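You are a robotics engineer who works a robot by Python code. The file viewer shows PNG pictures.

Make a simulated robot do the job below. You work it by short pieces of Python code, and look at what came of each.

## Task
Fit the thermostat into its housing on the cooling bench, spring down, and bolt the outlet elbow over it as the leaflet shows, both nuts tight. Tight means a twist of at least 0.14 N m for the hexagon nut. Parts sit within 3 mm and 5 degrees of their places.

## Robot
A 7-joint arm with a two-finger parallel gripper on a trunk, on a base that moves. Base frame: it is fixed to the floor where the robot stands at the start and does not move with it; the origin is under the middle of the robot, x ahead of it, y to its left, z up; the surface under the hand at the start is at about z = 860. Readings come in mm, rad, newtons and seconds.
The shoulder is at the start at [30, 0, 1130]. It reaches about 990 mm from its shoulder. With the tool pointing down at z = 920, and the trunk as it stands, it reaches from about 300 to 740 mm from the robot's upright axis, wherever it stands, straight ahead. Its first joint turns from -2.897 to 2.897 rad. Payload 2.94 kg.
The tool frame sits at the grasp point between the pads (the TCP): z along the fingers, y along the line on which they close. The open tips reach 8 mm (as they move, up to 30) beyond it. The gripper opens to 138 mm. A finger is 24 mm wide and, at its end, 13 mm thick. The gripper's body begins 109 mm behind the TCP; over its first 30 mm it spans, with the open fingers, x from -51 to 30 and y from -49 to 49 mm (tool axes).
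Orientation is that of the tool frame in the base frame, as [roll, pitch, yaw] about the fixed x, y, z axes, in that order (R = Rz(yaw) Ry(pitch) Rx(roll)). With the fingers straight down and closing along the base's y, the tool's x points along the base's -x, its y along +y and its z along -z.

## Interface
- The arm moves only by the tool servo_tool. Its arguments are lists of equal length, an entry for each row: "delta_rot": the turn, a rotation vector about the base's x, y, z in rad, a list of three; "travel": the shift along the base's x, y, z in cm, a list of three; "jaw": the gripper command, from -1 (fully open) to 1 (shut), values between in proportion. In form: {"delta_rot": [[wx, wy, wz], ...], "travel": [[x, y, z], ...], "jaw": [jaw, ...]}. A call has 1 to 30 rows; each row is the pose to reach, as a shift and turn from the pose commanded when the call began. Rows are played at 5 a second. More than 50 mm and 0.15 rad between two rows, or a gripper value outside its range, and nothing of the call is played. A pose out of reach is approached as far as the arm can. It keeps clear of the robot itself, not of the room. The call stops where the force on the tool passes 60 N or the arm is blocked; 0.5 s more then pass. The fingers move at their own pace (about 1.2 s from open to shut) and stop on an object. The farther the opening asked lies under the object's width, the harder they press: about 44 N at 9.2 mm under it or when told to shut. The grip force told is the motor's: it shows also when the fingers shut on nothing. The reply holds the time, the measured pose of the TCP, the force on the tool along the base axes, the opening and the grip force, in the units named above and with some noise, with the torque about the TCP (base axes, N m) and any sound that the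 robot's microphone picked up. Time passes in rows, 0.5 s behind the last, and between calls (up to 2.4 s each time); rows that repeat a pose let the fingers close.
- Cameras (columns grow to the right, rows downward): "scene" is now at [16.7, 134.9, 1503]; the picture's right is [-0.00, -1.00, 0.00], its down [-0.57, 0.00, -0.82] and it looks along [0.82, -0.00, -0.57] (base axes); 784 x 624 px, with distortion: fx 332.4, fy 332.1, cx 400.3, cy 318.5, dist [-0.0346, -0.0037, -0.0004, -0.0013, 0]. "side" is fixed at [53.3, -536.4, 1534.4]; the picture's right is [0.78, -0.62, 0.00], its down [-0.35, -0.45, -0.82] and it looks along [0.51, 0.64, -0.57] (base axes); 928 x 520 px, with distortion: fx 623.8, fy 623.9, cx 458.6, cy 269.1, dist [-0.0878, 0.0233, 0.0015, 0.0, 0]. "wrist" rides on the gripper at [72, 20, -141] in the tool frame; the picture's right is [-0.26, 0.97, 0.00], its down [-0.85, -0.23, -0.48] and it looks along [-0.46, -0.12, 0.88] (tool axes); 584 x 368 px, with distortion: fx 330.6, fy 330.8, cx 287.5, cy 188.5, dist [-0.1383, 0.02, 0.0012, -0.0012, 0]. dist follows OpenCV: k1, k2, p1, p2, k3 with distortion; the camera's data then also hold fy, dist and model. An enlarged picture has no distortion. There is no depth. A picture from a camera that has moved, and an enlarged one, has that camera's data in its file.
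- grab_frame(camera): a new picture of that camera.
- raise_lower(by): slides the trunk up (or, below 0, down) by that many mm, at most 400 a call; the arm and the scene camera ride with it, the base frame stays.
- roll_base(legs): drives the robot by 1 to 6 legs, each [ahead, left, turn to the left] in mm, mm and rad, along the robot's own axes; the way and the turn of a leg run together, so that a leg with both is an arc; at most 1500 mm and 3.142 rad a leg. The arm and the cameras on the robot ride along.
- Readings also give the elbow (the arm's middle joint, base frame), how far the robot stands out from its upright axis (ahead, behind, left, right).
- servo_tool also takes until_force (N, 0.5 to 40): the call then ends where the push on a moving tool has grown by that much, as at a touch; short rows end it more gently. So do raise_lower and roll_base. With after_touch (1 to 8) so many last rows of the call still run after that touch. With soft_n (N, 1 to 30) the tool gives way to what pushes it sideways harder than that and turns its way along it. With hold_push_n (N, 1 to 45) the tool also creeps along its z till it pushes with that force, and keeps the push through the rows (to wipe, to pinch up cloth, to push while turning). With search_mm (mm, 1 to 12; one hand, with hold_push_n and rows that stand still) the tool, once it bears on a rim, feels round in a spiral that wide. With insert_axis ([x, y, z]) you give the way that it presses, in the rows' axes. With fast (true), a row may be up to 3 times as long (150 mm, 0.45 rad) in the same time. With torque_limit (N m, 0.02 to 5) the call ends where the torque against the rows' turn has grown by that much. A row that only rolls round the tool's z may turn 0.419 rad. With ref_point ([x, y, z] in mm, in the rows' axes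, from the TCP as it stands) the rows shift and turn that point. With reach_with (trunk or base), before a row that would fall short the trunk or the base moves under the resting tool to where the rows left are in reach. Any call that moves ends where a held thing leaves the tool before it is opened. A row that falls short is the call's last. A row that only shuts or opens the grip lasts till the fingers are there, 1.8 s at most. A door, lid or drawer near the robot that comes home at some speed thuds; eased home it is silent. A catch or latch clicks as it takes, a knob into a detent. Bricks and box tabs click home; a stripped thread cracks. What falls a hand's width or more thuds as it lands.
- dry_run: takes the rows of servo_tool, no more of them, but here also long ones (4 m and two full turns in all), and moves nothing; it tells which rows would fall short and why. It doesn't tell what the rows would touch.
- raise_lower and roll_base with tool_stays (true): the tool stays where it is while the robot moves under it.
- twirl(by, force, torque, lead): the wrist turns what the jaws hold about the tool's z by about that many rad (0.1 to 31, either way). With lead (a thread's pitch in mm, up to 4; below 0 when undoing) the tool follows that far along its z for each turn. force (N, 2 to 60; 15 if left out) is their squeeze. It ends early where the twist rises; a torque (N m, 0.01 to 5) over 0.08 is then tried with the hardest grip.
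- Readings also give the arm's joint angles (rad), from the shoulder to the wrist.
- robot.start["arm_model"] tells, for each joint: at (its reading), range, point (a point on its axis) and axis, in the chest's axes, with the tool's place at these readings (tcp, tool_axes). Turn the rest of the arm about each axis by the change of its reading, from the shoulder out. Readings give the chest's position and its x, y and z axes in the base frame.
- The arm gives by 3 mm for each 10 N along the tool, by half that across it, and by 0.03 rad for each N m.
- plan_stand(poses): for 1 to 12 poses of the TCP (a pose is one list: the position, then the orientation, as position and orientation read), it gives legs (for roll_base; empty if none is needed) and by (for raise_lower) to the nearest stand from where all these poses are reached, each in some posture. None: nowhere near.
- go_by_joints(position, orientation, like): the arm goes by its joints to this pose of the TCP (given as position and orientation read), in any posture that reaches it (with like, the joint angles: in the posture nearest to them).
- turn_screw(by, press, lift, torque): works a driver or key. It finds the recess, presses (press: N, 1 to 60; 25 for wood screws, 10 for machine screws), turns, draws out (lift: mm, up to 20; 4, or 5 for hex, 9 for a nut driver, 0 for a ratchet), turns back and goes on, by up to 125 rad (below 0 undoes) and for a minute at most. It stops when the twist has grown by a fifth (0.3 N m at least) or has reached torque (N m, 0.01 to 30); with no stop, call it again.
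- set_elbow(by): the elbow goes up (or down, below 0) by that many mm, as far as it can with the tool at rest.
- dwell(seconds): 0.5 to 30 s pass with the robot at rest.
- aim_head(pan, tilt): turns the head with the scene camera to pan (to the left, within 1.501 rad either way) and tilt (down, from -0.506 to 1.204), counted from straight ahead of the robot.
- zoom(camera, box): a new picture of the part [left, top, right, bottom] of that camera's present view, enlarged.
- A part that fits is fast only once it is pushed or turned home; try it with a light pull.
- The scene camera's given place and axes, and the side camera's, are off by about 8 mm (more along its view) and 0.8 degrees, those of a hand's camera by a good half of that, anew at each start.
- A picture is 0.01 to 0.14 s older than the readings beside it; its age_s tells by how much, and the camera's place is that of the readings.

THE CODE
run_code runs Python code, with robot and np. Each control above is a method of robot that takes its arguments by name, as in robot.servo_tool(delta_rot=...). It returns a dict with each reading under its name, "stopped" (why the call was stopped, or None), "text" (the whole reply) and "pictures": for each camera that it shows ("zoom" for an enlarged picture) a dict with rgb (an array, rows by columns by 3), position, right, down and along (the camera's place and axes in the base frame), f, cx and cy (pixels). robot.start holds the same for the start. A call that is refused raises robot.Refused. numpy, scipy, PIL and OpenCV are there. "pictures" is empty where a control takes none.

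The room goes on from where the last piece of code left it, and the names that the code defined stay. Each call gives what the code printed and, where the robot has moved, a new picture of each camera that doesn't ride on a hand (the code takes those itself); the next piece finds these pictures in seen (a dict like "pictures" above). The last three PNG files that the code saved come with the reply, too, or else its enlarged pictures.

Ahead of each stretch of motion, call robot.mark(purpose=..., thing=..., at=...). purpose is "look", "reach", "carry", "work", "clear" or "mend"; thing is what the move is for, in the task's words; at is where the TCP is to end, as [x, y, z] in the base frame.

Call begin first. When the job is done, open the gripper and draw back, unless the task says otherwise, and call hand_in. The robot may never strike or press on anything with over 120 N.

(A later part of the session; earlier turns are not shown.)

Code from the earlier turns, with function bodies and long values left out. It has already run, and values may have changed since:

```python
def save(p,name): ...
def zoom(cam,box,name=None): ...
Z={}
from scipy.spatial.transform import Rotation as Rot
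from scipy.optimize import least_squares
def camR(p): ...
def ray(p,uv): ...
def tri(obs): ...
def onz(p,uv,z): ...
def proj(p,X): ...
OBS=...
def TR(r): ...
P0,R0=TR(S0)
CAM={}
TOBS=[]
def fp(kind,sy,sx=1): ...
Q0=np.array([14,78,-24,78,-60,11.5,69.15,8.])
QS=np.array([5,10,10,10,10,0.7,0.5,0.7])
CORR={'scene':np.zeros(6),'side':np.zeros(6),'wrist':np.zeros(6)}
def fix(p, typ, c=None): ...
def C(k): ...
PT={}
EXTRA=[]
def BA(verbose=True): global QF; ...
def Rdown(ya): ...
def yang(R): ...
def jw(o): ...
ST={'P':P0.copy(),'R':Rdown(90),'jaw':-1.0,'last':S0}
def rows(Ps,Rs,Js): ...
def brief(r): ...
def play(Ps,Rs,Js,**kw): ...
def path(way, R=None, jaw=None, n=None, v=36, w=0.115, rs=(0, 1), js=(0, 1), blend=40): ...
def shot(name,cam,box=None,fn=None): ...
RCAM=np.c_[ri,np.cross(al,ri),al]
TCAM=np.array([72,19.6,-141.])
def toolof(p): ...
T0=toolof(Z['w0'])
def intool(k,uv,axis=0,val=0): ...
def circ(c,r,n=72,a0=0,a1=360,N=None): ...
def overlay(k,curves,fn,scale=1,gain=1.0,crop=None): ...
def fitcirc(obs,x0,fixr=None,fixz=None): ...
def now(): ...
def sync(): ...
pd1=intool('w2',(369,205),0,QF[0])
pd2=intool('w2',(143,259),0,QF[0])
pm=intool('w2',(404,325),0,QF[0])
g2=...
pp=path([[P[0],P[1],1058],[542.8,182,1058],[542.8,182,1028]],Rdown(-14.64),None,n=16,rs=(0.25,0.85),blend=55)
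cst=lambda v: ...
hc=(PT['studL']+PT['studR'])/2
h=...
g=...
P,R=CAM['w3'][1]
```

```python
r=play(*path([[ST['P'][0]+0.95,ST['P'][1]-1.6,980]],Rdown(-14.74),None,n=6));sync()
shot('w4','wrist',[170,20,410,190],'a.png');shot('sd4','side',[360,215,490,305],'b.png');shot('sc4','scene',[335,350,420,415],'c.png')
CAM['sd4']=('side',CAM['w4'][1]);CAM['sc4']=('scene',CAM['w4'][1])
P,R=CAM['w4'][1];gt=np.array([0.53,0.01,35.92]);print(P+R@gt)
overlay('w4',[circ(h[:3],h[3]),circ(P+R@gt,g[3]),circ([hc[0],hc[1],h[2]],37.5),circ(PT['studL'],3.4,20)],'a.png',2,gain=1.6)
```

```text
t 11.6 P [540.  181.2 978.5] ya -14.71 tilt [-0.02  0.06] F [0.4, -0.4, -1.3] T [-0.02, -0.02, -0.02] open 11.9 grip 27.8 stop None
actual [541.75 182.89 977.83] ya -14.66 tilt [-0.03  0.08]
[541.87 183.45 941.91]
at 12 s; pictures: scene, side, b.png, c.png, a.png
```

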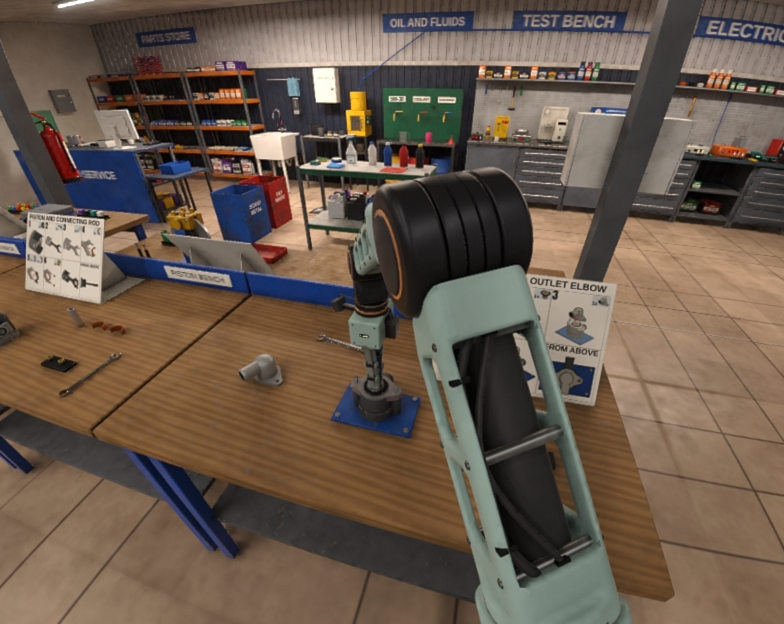

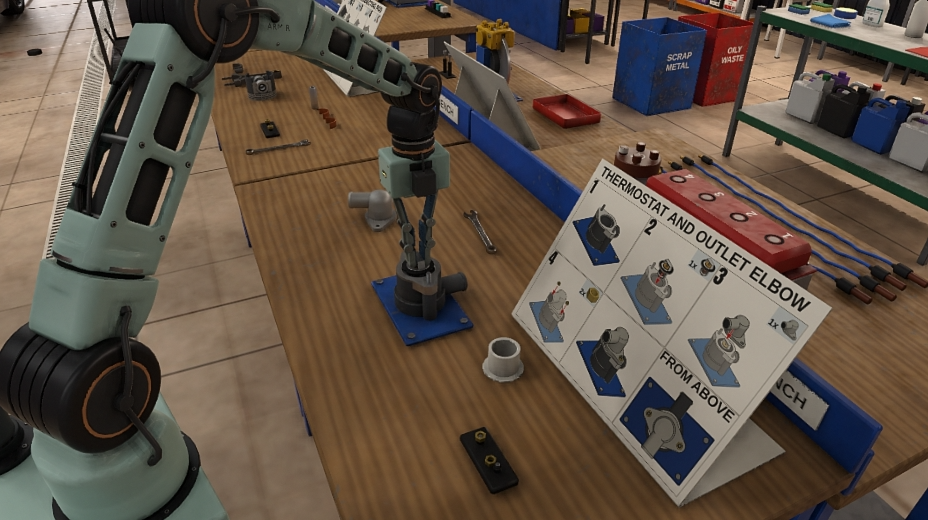

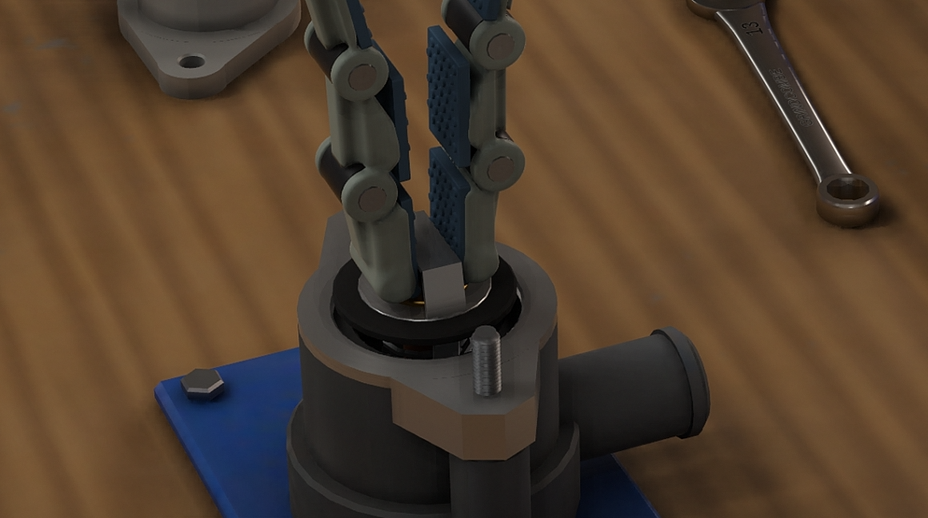

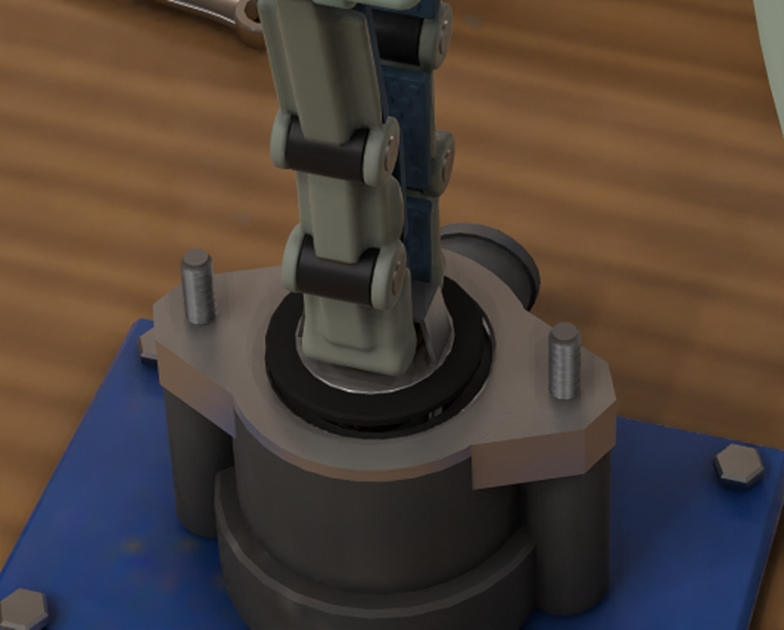

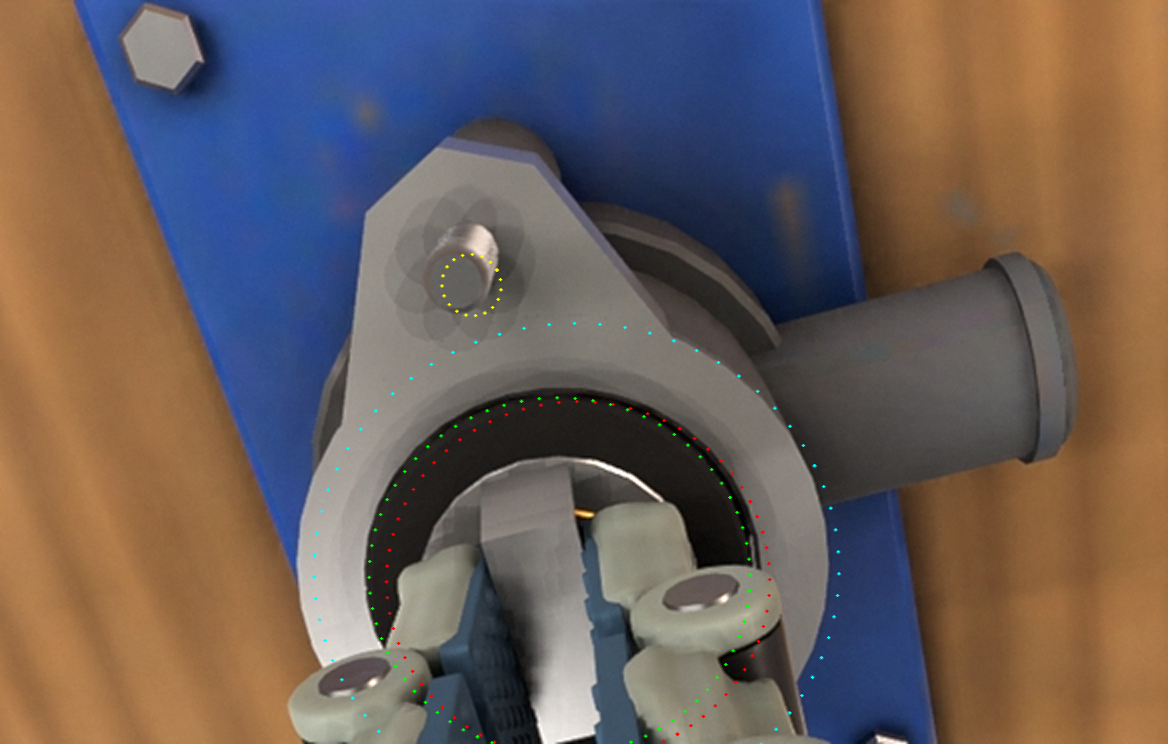

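```python
# stations: every stand of the hand with its own fitted pose
STN={}
def addstn(n,cam,read,cmd): STN[n]=dict(P=cam[0].copy(),R=cam[1].copy(),read=np.array(read,float),cmd=None if cmd is None else np.array(cmd,float),d=np.zeros(6))
addstn(0,T0,P0,(396.5,-200.5,1228.7));addstn(1,CAM['w1'][1],(550.5,-29.1,997.1),(550.4,-28.5,995.9));addstn(2,CAM['w2'][1],(549.3,-28.1,939.1),(549.8,-27.85,938.4))
addstn(3,CAM['w3'][1],(540.1,183,1027.2),(541.2,182.5,1027.2));addstn(4,CAM['w4'][1],(540,181.2,978.5),(542.15,180.9,979.5))
SOF={k:0 for k in Z}
for k in Z:
    for n in (1,2,3,4):
        if k.split('_')[0] in (f'w{n}',f'sd{n}',f'sc{n}'): SOF[k]=n
def spose(n,d=None):
    s=STN[n];d=s['d'] if d is None else d
    return s['P']+d[:3],Rot.from_rotvec(d[3:]).as_matrix()@s['R']
def camat(k,c=None,d=None):
    typ=CAM[k][0];p=Z[k]
    if typ=='wrist':
        P,R=spose(SOF[k],d);p=dict(p);p['position']=P+R@TCAM;p['right'],p['down'],p['along']=(R@RCAM).T
    return fix(p,typ,c)
def C(k): return camat(k)
def intool(k,uv,axis=0,val=0):
    P,R=spose(SOF[k]);o,d=ray(C(k),uv);o=R.T@(o-P);d=R.T@d;return o+d*(val-o[axis])/d[axis]
COFF=np.zeros(3)
def BA(verbose=True,show=None):
    global QF,COFF
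    names=list(OBS); X0=np.array([PT[n] if n in PT else tri([(C(c),uv) for c,uv in OBS[n]])[0] for n in names])
    types=['scene','side','wrist'];sl=list(STN);nq=len(Q0);i1=18+nq;i2=i1+3*len(names)
    def un(x): return {t:x[6*i:6*i+6] for i,t in enumerate(types)},x[18:i1],x[i1:i2].reshape(-1,3),dict(zip(sl,x[i2:-3].reshape(-1,6))),x[-3:]
    def res(x,detail=False):
        cs,q,X,G,off=un(x);r=[];cache={};det=[]
        def cam(k):
            if k not in cache: cache[k]=camat(k,cs[CAM[k][0]],G.get(SOF[k]))
            return cache[k]
        for n,Xn in zip(names,X):
            for k,uv in OBS[n]:
                e=proj(cam(k),Xn)[0]-uv;r+=list(e/1.0);det.append((n,k,e))
        for k,uv,f in TOBS:
            P,R=spose(SOF[k],G[SOF[k]]);e=proj(cam(k),P+R@f(q))[0]-uv;r+=list(e/(2.5 if SOF[k]==0 else 1.5));det.append(('tool',k,e))
        for t in types:
            s=(5,0.009) if t!='wrist' else (3,0.005)
            r+=list(cs[t][:3]/(np.array([1,1,1.5])*s[0]))+list(cs[t][3:]/s[1])
        r+=list((q-Q0)/QS)
        for n in sl:
            s=STN[n];d=G[n];r+=list(d[:3]/1.0)+list(d[3:]/0.0015)+list((s['P']+d[:3]-s['read'])/1.0)
            if s['cmd'] is not None: r+=list((s['P']+d[:3]-s['cmd']-off)/0.7)
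        r+=list(off/3)
        D=dict(zip(names,X))
        for f in EXTRA: r+=list(np.atleast_1d(f(D)))
        return det if detail else np.array(r)
    x0=np.r_[np.concatenate([CORR[t] for t in types]),QF if len(QF)==nq else Q0,X0.ravel(),np.concatenate([STN[n]['d'] for n in sl]),COFF]
    s=least_squares(res,x0,loss='soft_l1',f_scale=2,x_scale='jac',max_nfev=25)
    cs,QF,X,G,COFF=un(s.x)
    for t in types: CORR[t]=cs[t]
    for n in sl: STN[n]['d']=G[n]
    PT.update(dict(zip(names,X)))
    sd=np.sqrt(np.diag(np.linalg.inv(s.jac.T@s.jac)));sX=un(sd)[2]
    if verbose:
        for t in types: print(t,cs[t][:3],np.degrees(cs[t][3:]))
        print('fingers',QF,'off',COFF)
        for n,a,b in zip(names,X,sX):
            if show is None or n in show: print(n,a,'+-',b)
        for n in sl:
            P,R=spose(n);print('stn',n,P,'ya %.2f'%yang(R),np.degrees(R[:2,2]),'-cam',G[n][:3],'-read',P-STN[n]['read'],'-cmd',None if STN[n]['cmd'] is None else P-STN[n]['cmd'])
        print('big res',[(n,k,np.round(e,1).tolist()) for n,k,e in res(s.x,True) if np.abs(e).max()>2.2])
# pins at the 11.9 mm opening as unknowns
Q0=np.r_[Q0,19.5,-8.1,20.4,-48.2];QS=np.r_[QS,2,2,2,2]
TOBS=[t for t in TOBS if SOF[t[0]]==0]
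def pin(kind,sy,sx): return (lambda q:np.array([sx*q[0],sy*q[8],q[9]])) if kind=='d' else (lambda q:np.array([sx*q[0],sy*q[10],q[11]]))
TOBS+=[('w3',(351,295),pin('d',1,1)),('w3',(176,338),pin('d',-1,1)),('w2',(369,205),pin('d',1,1)),('w2',(143,259),pin('d',-1,1)),('w2',(404,325),pin('m',1,1)),
('sd3',(384,167),pin('d',-1,-1)),('sd3',(484,146),pin('d',1,-1)),('sd3',(377,71),pin('m',-1,-1)),('sd3',(486,47),pin('m',1,-1)),
('sd4',(371,198),pin('d',-1,-1)),('sd4',(501,169),pin('d',1,-1)),('sd4',(361,76),pin('m',-1,-1)),('sd4',(501,45),pin('m',1,-1)),
('sd2',(466,199),pin('d',-1,-1)),('sd2',(469,77),pin('m',-1,-1)),('sc4',(397,277),pin('d',-1,-1)),('sc4',(391,151),pin('m',-1,-1)),('sc3',(391,258),pin('d',-1,-1)),('sc3',(385,154),pin('m',-1,-1))]
OBS['studL']+=[('w4',(229.5,140)),('sc4',(196,258))];OBS['boltNL'].append(('w4',(80.5,23)));OBS['studR']+=[('sc4',(564,331)),('sd4',(486,332))]
BA()
hc=(PT['studL']+PT['studR'])/2;print(hc)
h=fitcirc([('sc_h',[(289,247),(446,247),(370,184),(366,309)]),('sd_h',[(353,164),(499,166),(425,122),(425,206)]),('w_h',[(374,230),(500,190),(465,159),(410,273)]),('sc3',[(299,435),(468,430),(383,495),(320,473),(445,474)]),('sd3',[(363,360),(509,362),(470,325),(436,401),(385,331)])],[hc[0],hc[1],938,28])
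g=fitcirc([('w3',[(184,290),(195,250),(230,212),(280,198),(335,215),(365,250),(375,285)]),('sd3',[(356,243),(497,241),(370,220),(487,221)]),('sc3',[(287,316),(459,313),(305,279),(440,277)])],[542,182,993,27])
P,R=spose(3);gt=R.T@(g[:3]-P);P,R=spose(4);print(gt,P+R@gt)
```

```text
scene [5.56 3.83 1.45] [-0.36  0.08 -0.47]
side [-2.56  0.91  1.73] [-0.01  0.4   0.21]
wrist [ 1.31  3.04 -0.63] [ 0.27  0.12 -0.31]
fingers [ 13.29  82.76 -28.55  84.09 -68.19  11.77  69.49   8.11  19.53  -8.28  20.59 -48.48] off [-0.05  0.05  0.17]
studL [554.07 226.57 958.2 ] +- [0.49 0.52 0.91]
studR [530.33 135.49 958.21] +- [0.48 0.47 0.91]
boltNL [517.6  272.58 870.84] +- [0.55 0.65 0.99]
boltNR [475.71 113.46 870.84] +- [0.53 0.53 0.99]
boltFR [566.9   89.74 870.84] +- [0.54 0.52 0.99]
nutA [ 421.11 -122.64  884.93] +- [0.56 0.49 0.97]
nutB [ 409.35 -156.67  877.97] +- [0.59 0.51 0.99]
peg [ 408.45 -171.57  882.41] +- [0.6  0.51 0.98]
eh [624.89 445.92 867.85] +- [1.14 1.34 1.53]
br1 [552.64 -12.41 919.18] +- [0.48 0.43 0.99]
br2 [541.06 -13.85 918.93] +- [0.47 0.43 0.97]
br3 [557.73 -41.65 919.95] +- [0.48 0.44 0.98]
br4 [545.96 -43.56 919.55] +- [0.48 0.44 0.97]
stn 0 [ 396.7  -200.28 1228.66] ya 90.06 [-0.07 -0.1 ] -cam [-0.84  0.18 -0.64] -read [0.6  0.72 0.86] -cmd [ 0.2   0.22 -0.04]
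stn 1 [550.21 -28.48 996.6 ] ya 9.77 [-0.36  0.13] -cam [-0.39 -0.63 -0.37] -read [-0.29  0.62 -0.5 ] -cmd [-0.19  0.02  0.7 ]
stn 2 [550.05 -28.49 938.48] ya 9.78 [0.28 0.03] -cam [-1.34 -0.16 -0.76] -read [ 0.75 -0.39 -0.62] -cmd [ 0.25 -0.64  0.08]
stn 3 [ 540.83  182.21 1027.68] ya -14.56 [-0.05 -0.01] -cam [-1.03  0.78 -0.01] -read [ 0.73 -0.79  0.48] -cmd [-0.37 -0.29  0.48]
stn 4 [542.   181.94 979.12] ya -14.65 [-0.04  0.04] -cam [ 0.25 -0.95  1.29] -read [2.   0.74 0.62] -cmd [-0.15  1.04 -0.38]
big res [('nutA', 'w_n', [2.3, 0.9]), ('tool', 'sc_g', [-4.2, -2.1])]
[542.2  181.03 958.21]
circle [542.24 180.94 938.55  27.98] rms 2.2397116583353625
circle [541.   182.65 991.77  26.76] rms 0.7438563638016765
[ 0.47  0.08 35.91] [542.17 182.4  943.22]
at 12 s; pictures: none, as the robot has not moved
```

```python
ST['P'],ST['R']=spose(4)
P=ST['P'].copy();x,y=P[0],P[1]-1.4
Ps=[[x,y,P[2]-0.6]]+[[x,y,P[2]-d] for d in (1.8,3,4.2,5.4,6.6,7.8,9)]
r=play(Ps,[ST['R']]*len(Ps),[ST['jaw']]*len(Ps),until_force=7)
print(now()[0])
shot('w5','wrist',[170,20,410,190],'a.png');shot('sd5','side',[360,215,490,305],'b.png');shot('sc5','scene',[335,350,420,415],'c.png')
```

```text
t 13.4 P [541.3 180.4 972.2] ya -15.29 tilt [ 0.03 -0.01] F [-2.2, 0.0, 4.6] T [-0.02, -0.03, -0.01] open 11.9 grip 28.0 stop None
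[543.14 180.09 972.09]
at 13 s; pictures: scene, side, a.png, b.png, c.png
```

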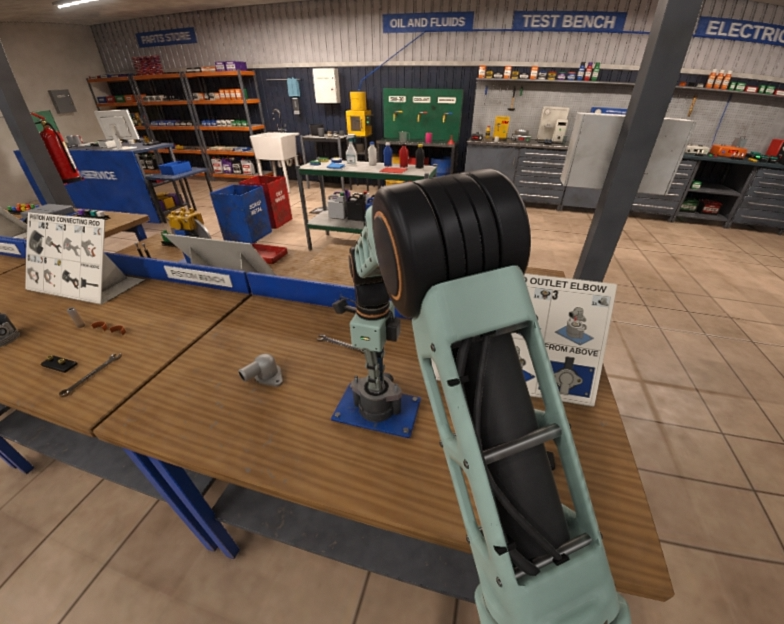

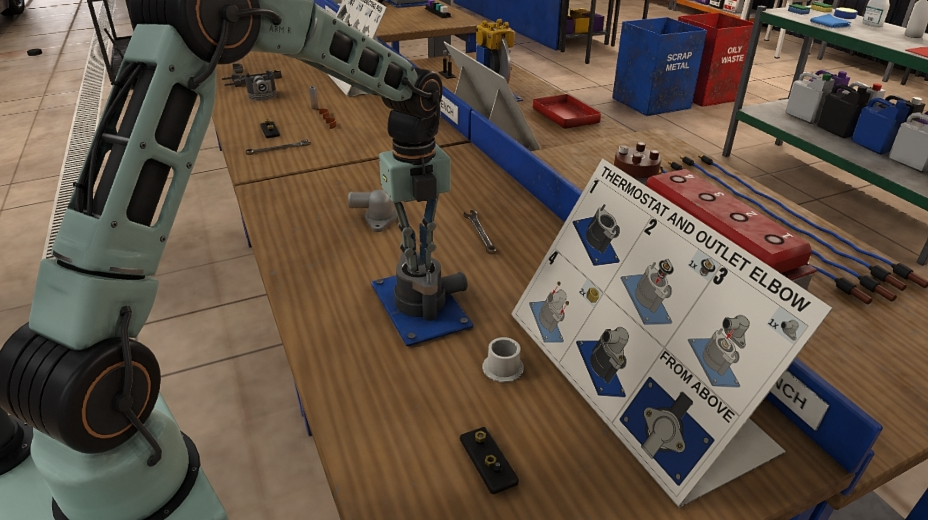

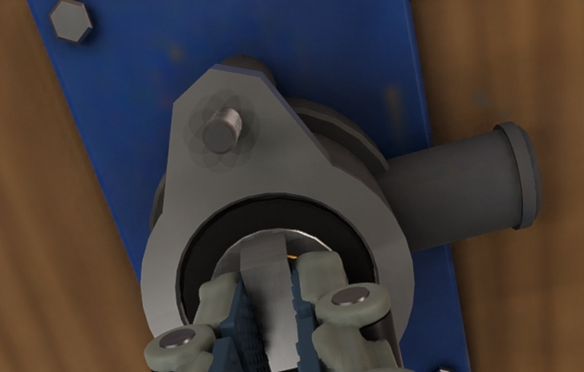

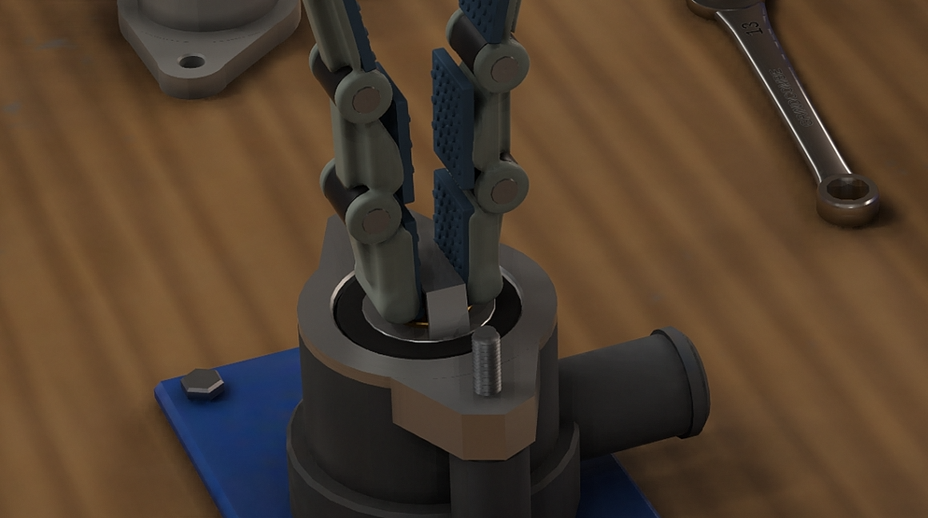

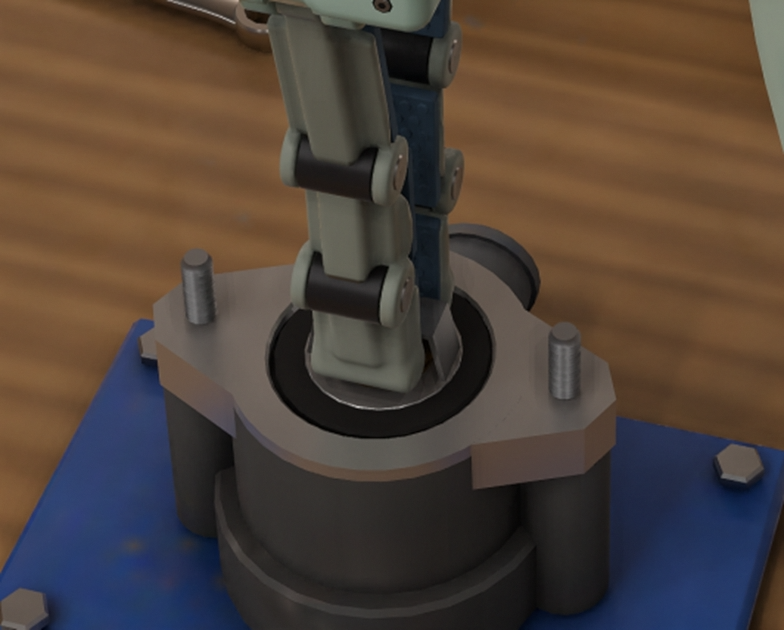

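```python
addstn(5,CAM['w5'][1],ST['last']['position'],None)
for k in ('w5','sd5','sc5'): SOF[k]=5
OBS['studL']+=[('w5',(219.5,135.5))];OBS['boltNL'].append(('w5',(70.5,20)))
TOBS+=[('sd5',(375,221),pin('d',-1,-1)),('sd5',(505,191),pin('d',1,-1)),('sd5',(365,100),pin('m',-1,-1)),('sd5',(505,69),pin('m',1,-1))]
BA(show=['eh'])
print('apex',tri([(C('sc_e'),(355,207)),(C('sd_e'),(495,160))]))
print('spout end',tri([(C('sc_e'),(212,336)),(C('sd_e'),(288,210))]))
d=fitcirc([('sd_e',[(419,310),(440,337),(490,349),(545,343),(580,322),(588,300)]),('sc_e',[(315,338),(340,355),(380,356),(420,341),(443,312),(445,295)])],[650,480,868,25])
overlay('sd_e',[circ(d[:3],d[3]),circ(PT['eh'],4.5,20)],'a.png',2,gain=1.5,crop=(250,110,650,450))
overlay('sc_e',[circ(d[:3],d[3]),circ(PT['eh'],4.5,20)],'b.png',2,gain=1.5,crop=(160,160,520,430))
print(d[:3]-PT['eh'],np.linalg.norm((d[:3]-PT['eh'])[:2]),np.degrees(np.arctan2(*(d[:3]-PT['eh'])[1::-1])))
```

```text
scene [5.18 3.89 1.33] [-0.37  0.09 -0.49]
side [-2.62  0.74  1.58] [-0.03  0.4   0.21]
wrist [ 1.38  3.1  -0.68] [ 0.29  0.11 -0.32]
fingers [ 13.24  82.82 -28.53  84.15 -68.2   11.77  69.51   8.1   19.56  -8.21  20.63 -48.42] off [-0.01  0.12  0.08]
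eh [624.97 446.14 867.49] +- [1.1  1.29 1.48]
stn 0 [ 396.72 -200.22 1228.64] ya 90.06 [-0.06 -0.1 ] -cam [-0.83  0.23 -0.65] -read [0.62 0.78 0.84] -cmd [ 0.22  0.28 -0.06]
stn 1 [550.26 -28.41 996.52] ya 9.78 [-0.36  0.13] -cam [-0.34 -0.57 -0.45] -read [-0.24  0.69 -0.58] -cmd [-0.14  0.09  0.62]
stn 2 [550.09 -28.51 938.41] ya 9.78 [0.28 0.03] -cam [-1.3  -0.18 -0.83] -read [ 0.79 -0.41 -0.69] -cmd [ 0.29 -0.66  0.01]
stn 3 [ 540.88  182.33 1027.55] ya -14.56 [-0.04 -0.01] -cam [-0.98  0.89 -0.14] -read [ 0.78 -0.67  0.35] -cmd [-0.32 -0.17  0.35]
stn 4 [542.05 182.06 978.96] ya -14.64 [-0.03  0.03] -cam [ 0.31 -0.83  1.12] -read [2.05 0.86 0.46] -cmd [-0.1   1.16 -0.54]
stn 5 [541.99 179.94 972.54] ya -15.05 [0.13 0.04] -cam [-1.15 -0.15  0.45] -read [ 0.69 -0.46  0.34] -cmd None
big res [('nutA', 'w_n', [2.3, 0.9]), ('tool', 'sc_g', [-4.2, -2.1])]
apex (array([656.35, 480.12, 922.19]), array([2.04, 2.04]))
spout end (array([605.57, 522.86, 902.46]), array([0.51, 0.51]))
circle [655.28 482.08 867.83  26.39] rms 0.8152150005523366
[30.31 35.95  0.34] 47.02165458079348 49.85866380636065
at 13 s; pictures: a.png, b.png
```

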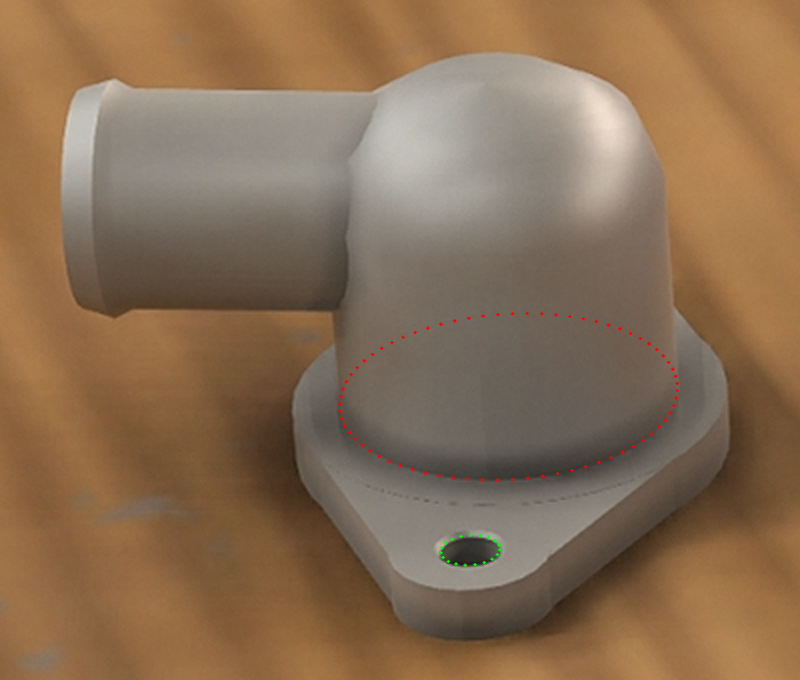

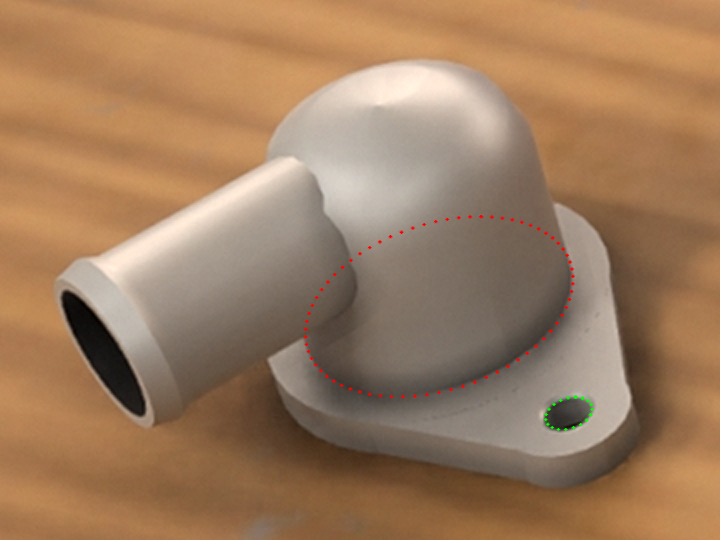

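```python
for uv in [(95,432),(300,495),(500,558),(585,583)]: print(onz(C('scene0'),uv,860))
for uv in [(235,185),(340,517)]: print(onz(C('side0'),uv,860))
def pose6(P,ya): return [float(v) for v in P]+Rot.from_matrix(Rdown(ya)).as_euler('xyz').tolist()
poses=[pose6([655,482,905],50),pose6([655,482,1030],50),pose6([542,181,1030],75.3),pose6([410,-157,900],-10),pose6([421,-122,1030],-10)]
print(robot.plan_stand(poses=poses)['text'])
pp=path([[542,181,1040],[655,482,1040],[655,482,905]],Rdown(50),jw(80),n=20)
print(robot.dry_run(**rows(*pp))['text'])
print(ST['last']['text'])
```

```text
[461.86 822.58 860.  ]
[333.23 317.04 860.  ]
[228.22 -42.09 860.  ]
[ 189.31 -171.77  860.  ]
[468.32 835.46 860.  ]
[218.18 -98.67 860.  ]
legs: [[75.0, 300.0, 0.0]]
by: 100.0
would fall short: row 11, 12, 13, 14, 15, 16, 17, 18, 19, 20 (row 11: the arm is stretched; short by 21.0 mm and 0.052 rad; no clear posture reaches the last pose from here; it does with the base 200.0 mm ahead and 0.0 to the left; it does with the tool turned by [0.401, -0.332, 0.0] rad about the base axes; with reach_with the robot looks for a place from which the rows are in reach)
time: 13.4
position: [541.3, 180.4, 972.2]
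orientation: [3.141, 0.0, 1.304]
contact_force: [-2.2, 0.0, 4.6]
torque: [-0.02, -0.03, -0.01]
opening: 11.9
grip_force: 28.0
joint angles: [-0.456, 0.604, -0.166, 1.553, 0.112, 0.993, 2.093]
elbow: [237.5, 96.3, 1405.1]
joints allow a turn about the tool's z of: [1.571, -5.934]
trunk travel left (down, up): [-350.0, 104.0]
robot x, y, heading: [3.5, -3.1, -0.0]
stands out: [601.0, 283.0, 283.0, 283.0]
chest position: [-0.8, -0.2, 1130.2]
chest axes: [[1.0, 0.0, 0.0006], [0.0, 1.0, 0.0], [-0.0006, 0.0, 1.0]]
head pan, tilt: [-0.002, 0.607]
at 13 s; pictures: scene, side
```

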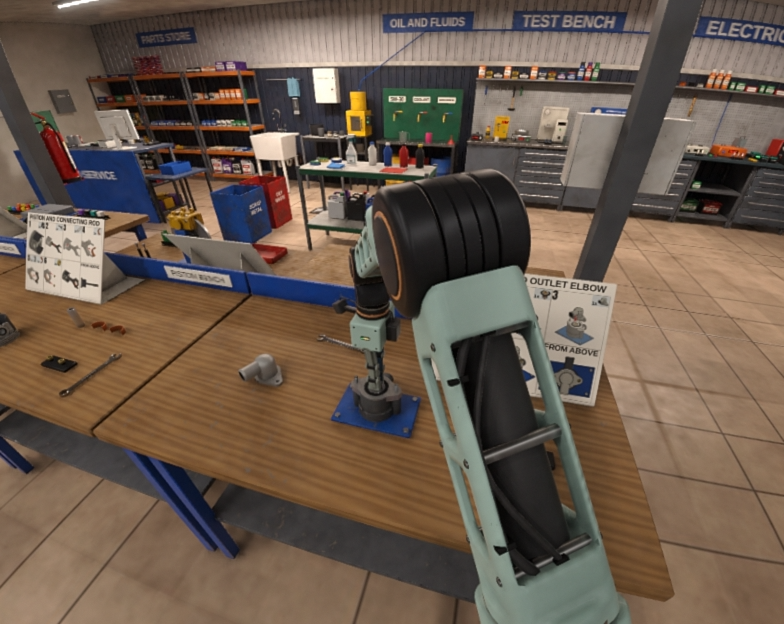

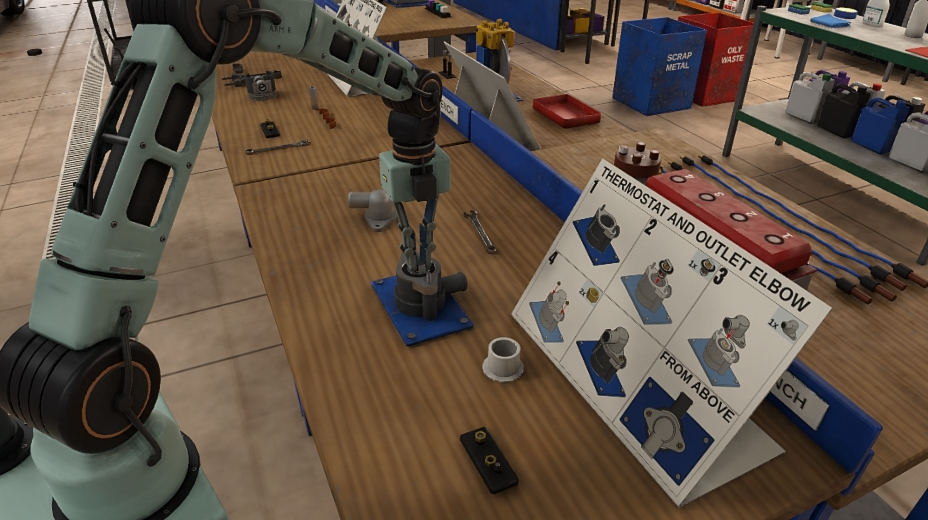

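```python
for uv in [(235,557),(212,550),(215,505),(550,578)]: print(onz(C('scene0'),uv,0))
robot.mark(purpose='clear',thing='thermostat',at=[545,190,1030])
ST['P']=np.array([542.0,180.4,970.5]);ST['R']=Rdown(-14.7)
P=ST['P'].copy()
Ps=[P+[0,0,1.0],P+[0,0,2.5]];Rs=[ST['R']]*2;Js=[jw(20),jw(24)]
r=play(Ps,Rs,Js)
Ps,Rs,Js=path([[542,180.4,1030],[565,225,1035]],Rdown(10),jw(60),n=8,rs=(0.3,1),js=(0.15,1),blend=30)
r=play(Ps,Rs,Js)
shot('sd6','side',[370,230,480,305],'b.png');shot('sc6','scene',[335,350,420,415],'c.png')
```

```text
[508.59 766.03   0.  ]
[530.17 867.73   0.  ]
[707.36 932.8    0.  ]
[ 443.28 -449.18    0.  ]
t 14.3 P [543.2 180.4 973.4] ya -15.29 tilt [ 0.14 -0.04] F [-0.7, -0.2, 0.2] T [-0.03, 0.01, 0.01] open 24.3 grip 0.1 stop None
t 16.8 P [ 564.2  224.6 1034.8] ya 9.69 tilt [ 0.01 -0.29] F [-0.4, -0.5, 0.5] T [-0.01, 0.02, 0.02] open 59.3 grip 0.2 stop None
at 17 s; pictures: scene, side, b.png, c.png
```

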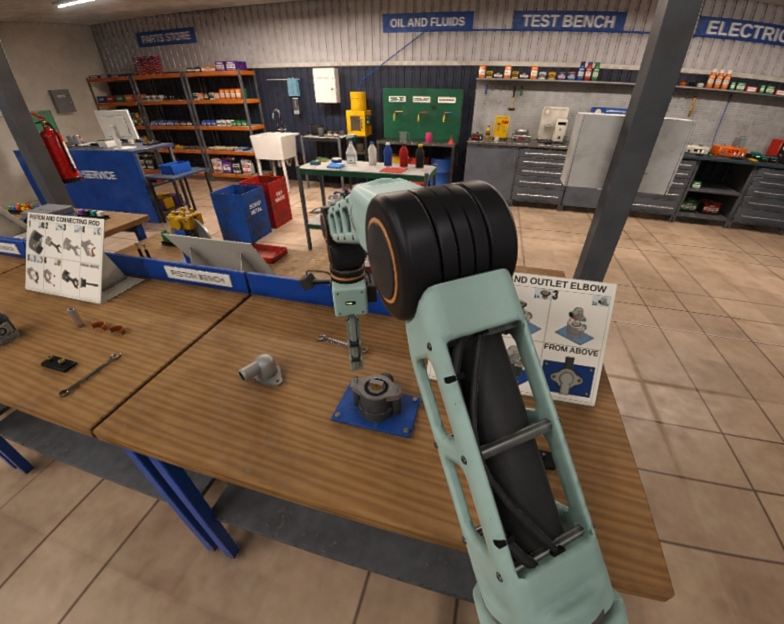

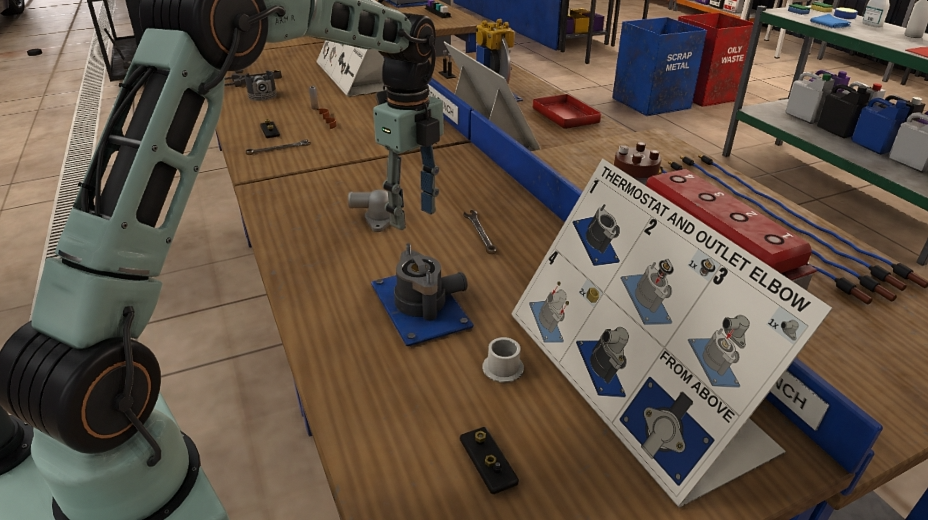

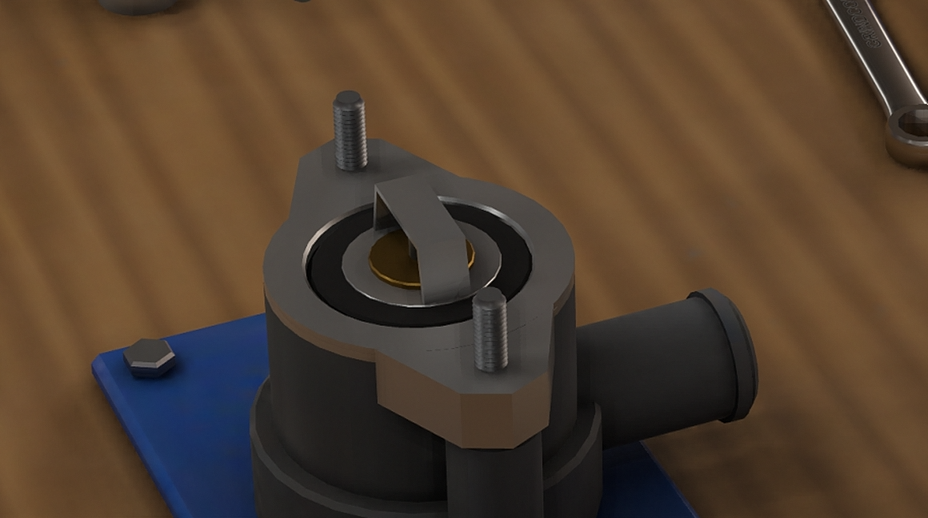

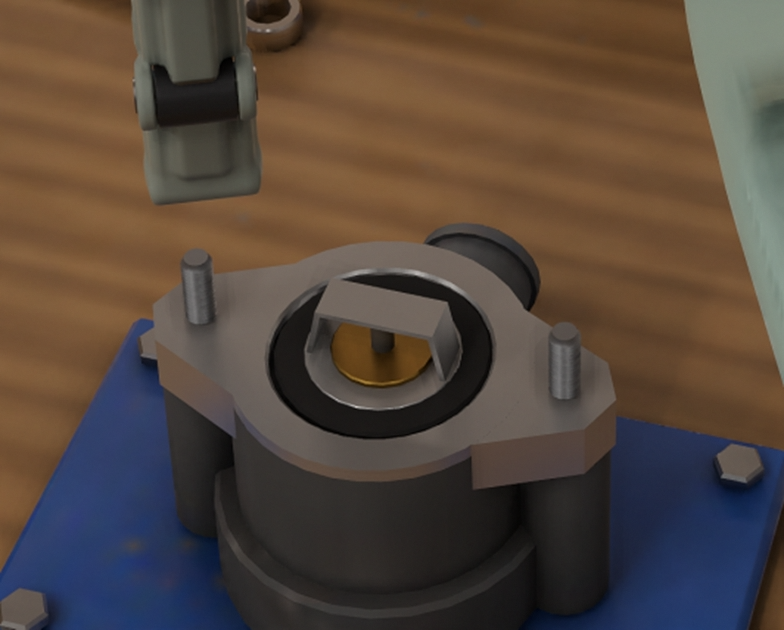

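```python
robot.mark(purpose='reach',thing='outlet elbow',at=[655,482,910])
pre=ST['last']
r=robot.roll_base(legs=[[45,170,0]]);print(r['text']);ST['last']=r
Pc,Rc=now();Pr,Rr=TR(r);print(Pc,yang(Rc))
ST['P']=(Pc+Pr)/2;ST['R']=Rdown((yang(Rc)+yang(Rr))/2)
pp=path([[650,476,1020],[655,482,985]],Rdown(49.9),jw(80),n=9,blend=30,rs=(0,0.9))
t=robot.dry_run(**rows(*pp))['text'];print(t)
if 'every row' in t:
    r=play(*pp);print(r['text'])
    shot('w7','wrist',None,'a.png');shot('w7e','wrist',[170,20,410,190],'b.png');shot('sc7','scene',None)
    print(CAM['w7'][1][0],{k:v for k,v in Z['sc7'].items() if k!='rgb'})
```

```text
time: 19.0
position: [607.6, 395.9, 1035.2]
orientation: [-3.141, 0.005, 1.741]
contact_force: [-0.5, 0.8, -0.6]
torque: [0.03, -0.02, 0.01]
opening: 59.5
grip_force: 0.2
joint angles: [-0.447, 0.637, -0.079, 1.297, 0.047, 1.211, 1.77]
elbow: [292.0, 272.8, 1401.1]
trunk travel left (down, up): [-350.0, 104.0]
robot x, y, heading: [43.8, 170.5, 0.003]
stands out: [618.0, 283.0, 323.0, 283.0]
chest position: [42.8, 170.3, 1128.9]
chest axes: [[1.0, 0.003, 0.0], [-0.003, 1.0, 0.0001], [0.0, -0.0001, 1.0]]
head pan, tilt: [-0.002, 0.607]
[ 609.24  397.24 1034.45] 9.870284079515276
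every row is in reach
t 21.2 P [655.7 483.9 986.4] ya 50.09 tilt [0.1  0.03] F [-1.2, 0.0, 0.8] T [0.01, -0.01, -0.02] open 79.0 grip 0.0 stop None
time: 21.2
position: [655.7, 483.9, 986.4]
orientation: [3.14, 0.001, 2.445]
contact_force: [-1.2, 0.0, 0.8]
torque: [0.01, -0.01, -0.02]
opening: 79.0
grip_force: 0.0
joint angles: [-0.464, 0.942, 0.061, 0.888, -0.054, 1.309, 1.215]
elbow: [350.0, 313.6, 1316.8]
joints allow a turn about the tool's z of: [1.92, -4.538]
trunk travel left (down, up): [-350.0, 104.0]
robot x, y, heading: [43.9, 170.8, 0.003]
stands out: [665.0, 283.0, 395.0, 283.0]
chest position: [42.9, 170.6, 1128.9]
chest axes: [[1.0, 0.003, 0.0], [-0.003, 1.0, 0.0], [0.0, 0.0, 1.0]]
head pan, tilt: [-0.002, 0.607]
[654.9 483.6 985.4] {'position': array([  60.2,  306.2, 1503. ]), 'right': array([ 0., -1.,  0.]), 'down': array([-0.57, -0.  , -0.82]), 'along': array([ 0.82,  0.  , -0.57]), 'f': 332.4, 'cx': 400.3, 'cy': 318.5, 'fy': 332.1, 'dist': array([-0.03, -0.  , -0.  , -0.  ,  0.  ]), 'model': 'radial', 'age_s': 0.048}
at 21 s; pictures: scene, side, a.png, b.png
```

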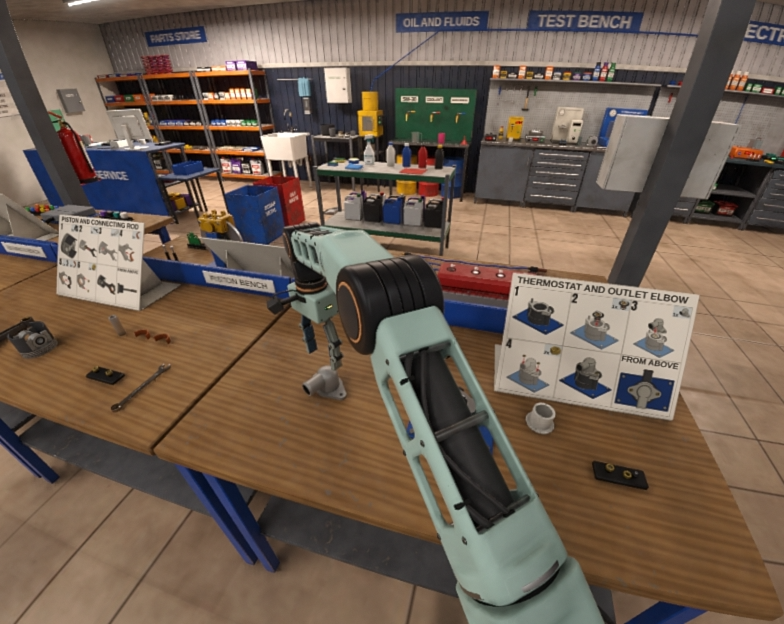

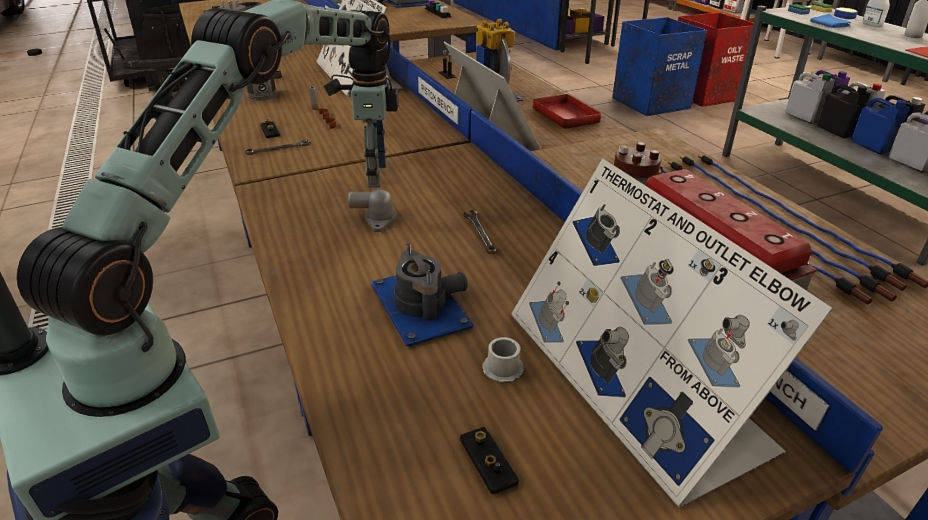

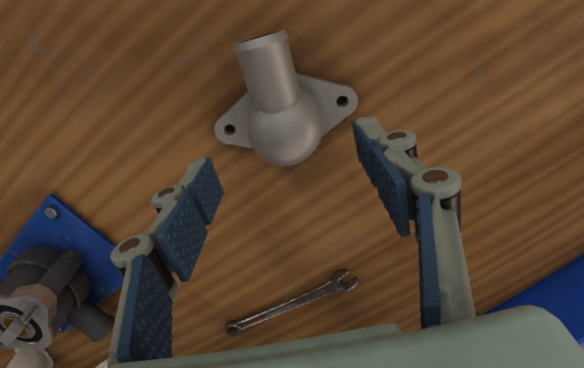

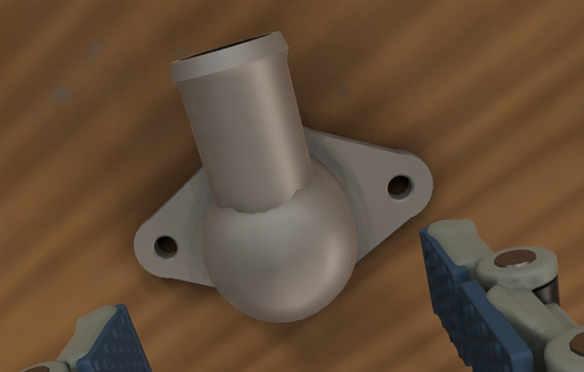

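```python
addstn(7,CAM['w7'][1],ST['last']['position'],None)
shot('w7a','wrist',[205,100,295,157],'a.png');shot('w7b','wrist',[295,75,385,132],'b.png');shot('w7h','wrist',[0,190,180,368],'c.png')
for k in ('w7','w7e','w7a','w7b','w7h','sc7'): SOF[k]=7
SOF['sd6']=SOF['sc6']=0
```

```text
at 21 s; pictures: a.png, b.png, c.png
```

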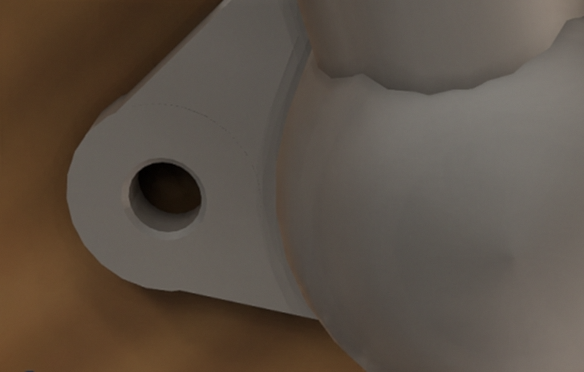

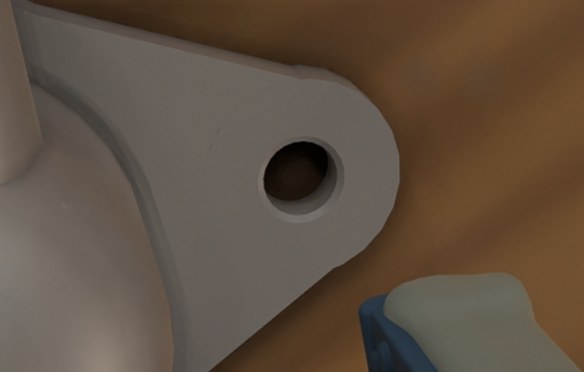

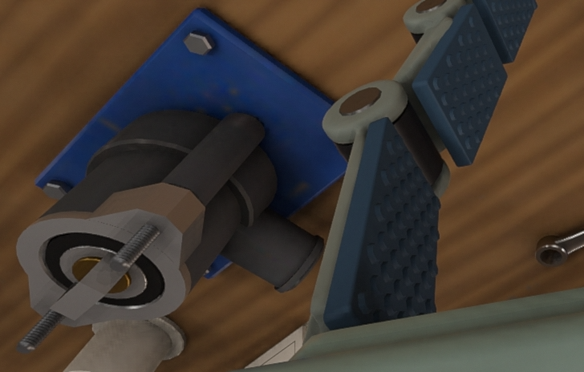

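```python
OBS['eh'].append(('w7a',(165,198.5)))
OBS['boltNL'].append(('w7h',(197,44)));OBS['studL'].append(('w7h',(119,264)));OBS['studR'].append(('w7h',(26,347)))
BA(show=['eh','studL','studR'])
e1=onz(C('w7a'),(165,198.5),PT['eh'][2]);e2=onz(C('w7b'),(301,179.5),PT['eh'][2]);ec=(e1+e2)/2
ea=np.degrees(np.arctan2(*(e2-e1)[1::-1]));print(e1,e2,ec,np.linalg.norm(e2-e1),ea)
print('hole r',np.linalg.norm(onz(C('w7a'),(128,198),PT['eh'][2]-.6)-onz(C('w7a'),(202,198),PT['eh'][2]-.6))/2)
print('tips',intool('w7e',(421,232),0,11.8),intool('w7e',(124,305),0,11.8),intool('w7e',(516,258),0,QF[0]))
overlay('w7e',[circ(ec,26.4),circ(ec+[0,0,34],25.2),circ(e1,4.5,20),circ(e2,4.5,20)],'a.png',2,gain=1.3)
overlay('sd_e',[circ(ec,26.4),circ(ec+[0,0,34],25.2),circ(ec+[0,0,42],23.5),circ(ec+[0,0,50],16)],'b.png',2,gain=1.5,crop=(250,110,650,450))
```

```text
scene [5.87 4.27 1.4 ] [-0.33  0.05 -0.5 ]
side [-2.76  0.81  2.19] [-0.02  0.41  0.18]
wrist [ 1.32  2.95 -0.54] [ 0.24  0.12 -0.32]
fingers [ 13.31  82.69 -28.56  84.03 -68.16  11.77  69.46   8.1   19.54  -8.3   20.6  -48.45] off [-0.03  0.1   0.12]
studL [554.07 226.63 958.04] +- [0.37 0.4  0.83]
studR [530.49 135.54 958.03] +- [0.4  0.4  0.83]
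eh [625.46 446.49 867.1 ] +- [0.52 0.55 1.06]
stn 0 [ 396.66 -200.2  1228.64] ya 90.06 [-0.07 -0.1 ] -cam [-0.88  0.26 -0.66] -read [0.56 0.8  0.84] -cmd [ 0.16  0.3  -0.06]
stn 1 [550.27 -28.42 996.59] ya 9.77 [-0.36  0.12] -cam [-0.33 -0.58 -0.38] -read [-0.23  0.68 -0.51] -cmd [-0.13  0.08  0.69]
stn 2 [550.09 -28.45 938.49] ya 9.78 [0.28 0.03] -cam [-1.3  -0.12 -0.74] -read [ 0.79 -0.35 -0.61] -cmd [ 0.29 -0.6   0.09]
stn 3 [ 540.86  182.26 1027.56] ya -14.55 [-0.04 -0.01] -cam [-1.    0.82 -0.13] -read [ 0.76 -0.74  0.36] -cmd [-0.34 -0.24  0.36]
stn 4 [542.03 181.97 979.  ] ya -14.64 [-0.04  0.03] -cam [ 0.28 -0.92  1.17] -read [2.03 0.77 0.5 ] -cmd [-0.12  1.07 -0.5 ]
stn 5 [541.97 179.84 972.6 ] ya -15.05 [0.12 0.04] -cam [-1.17 -0.25  0.51] -read [ 0.67 -0.56  0.4 ] -cmd None
stn 7 [655.39 483.93 985.66] ya 50.11 [ 0.11 -0.03] -cam [0.49 0.32 0.26] -read [-0.31  0.03 -0.74] -cmd None
big res [('nutA', 'w_n', [2.4, 0.9]), ('tool', 'sc_g', [-4.2, -2.0])]
[625.47 446.5  867.1 ] [686.46 518.55 867.1 ] [655.96 482.52 867.1 ] 94.4050482445783 49.75121942072103
hole r 4.788604147602972
tips [11.8  40.13 24.51] [ 11.8  -40.1   26.25] [13.31 53.84 -9.96]
at 21 s; pictures: a.png, b.png
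```

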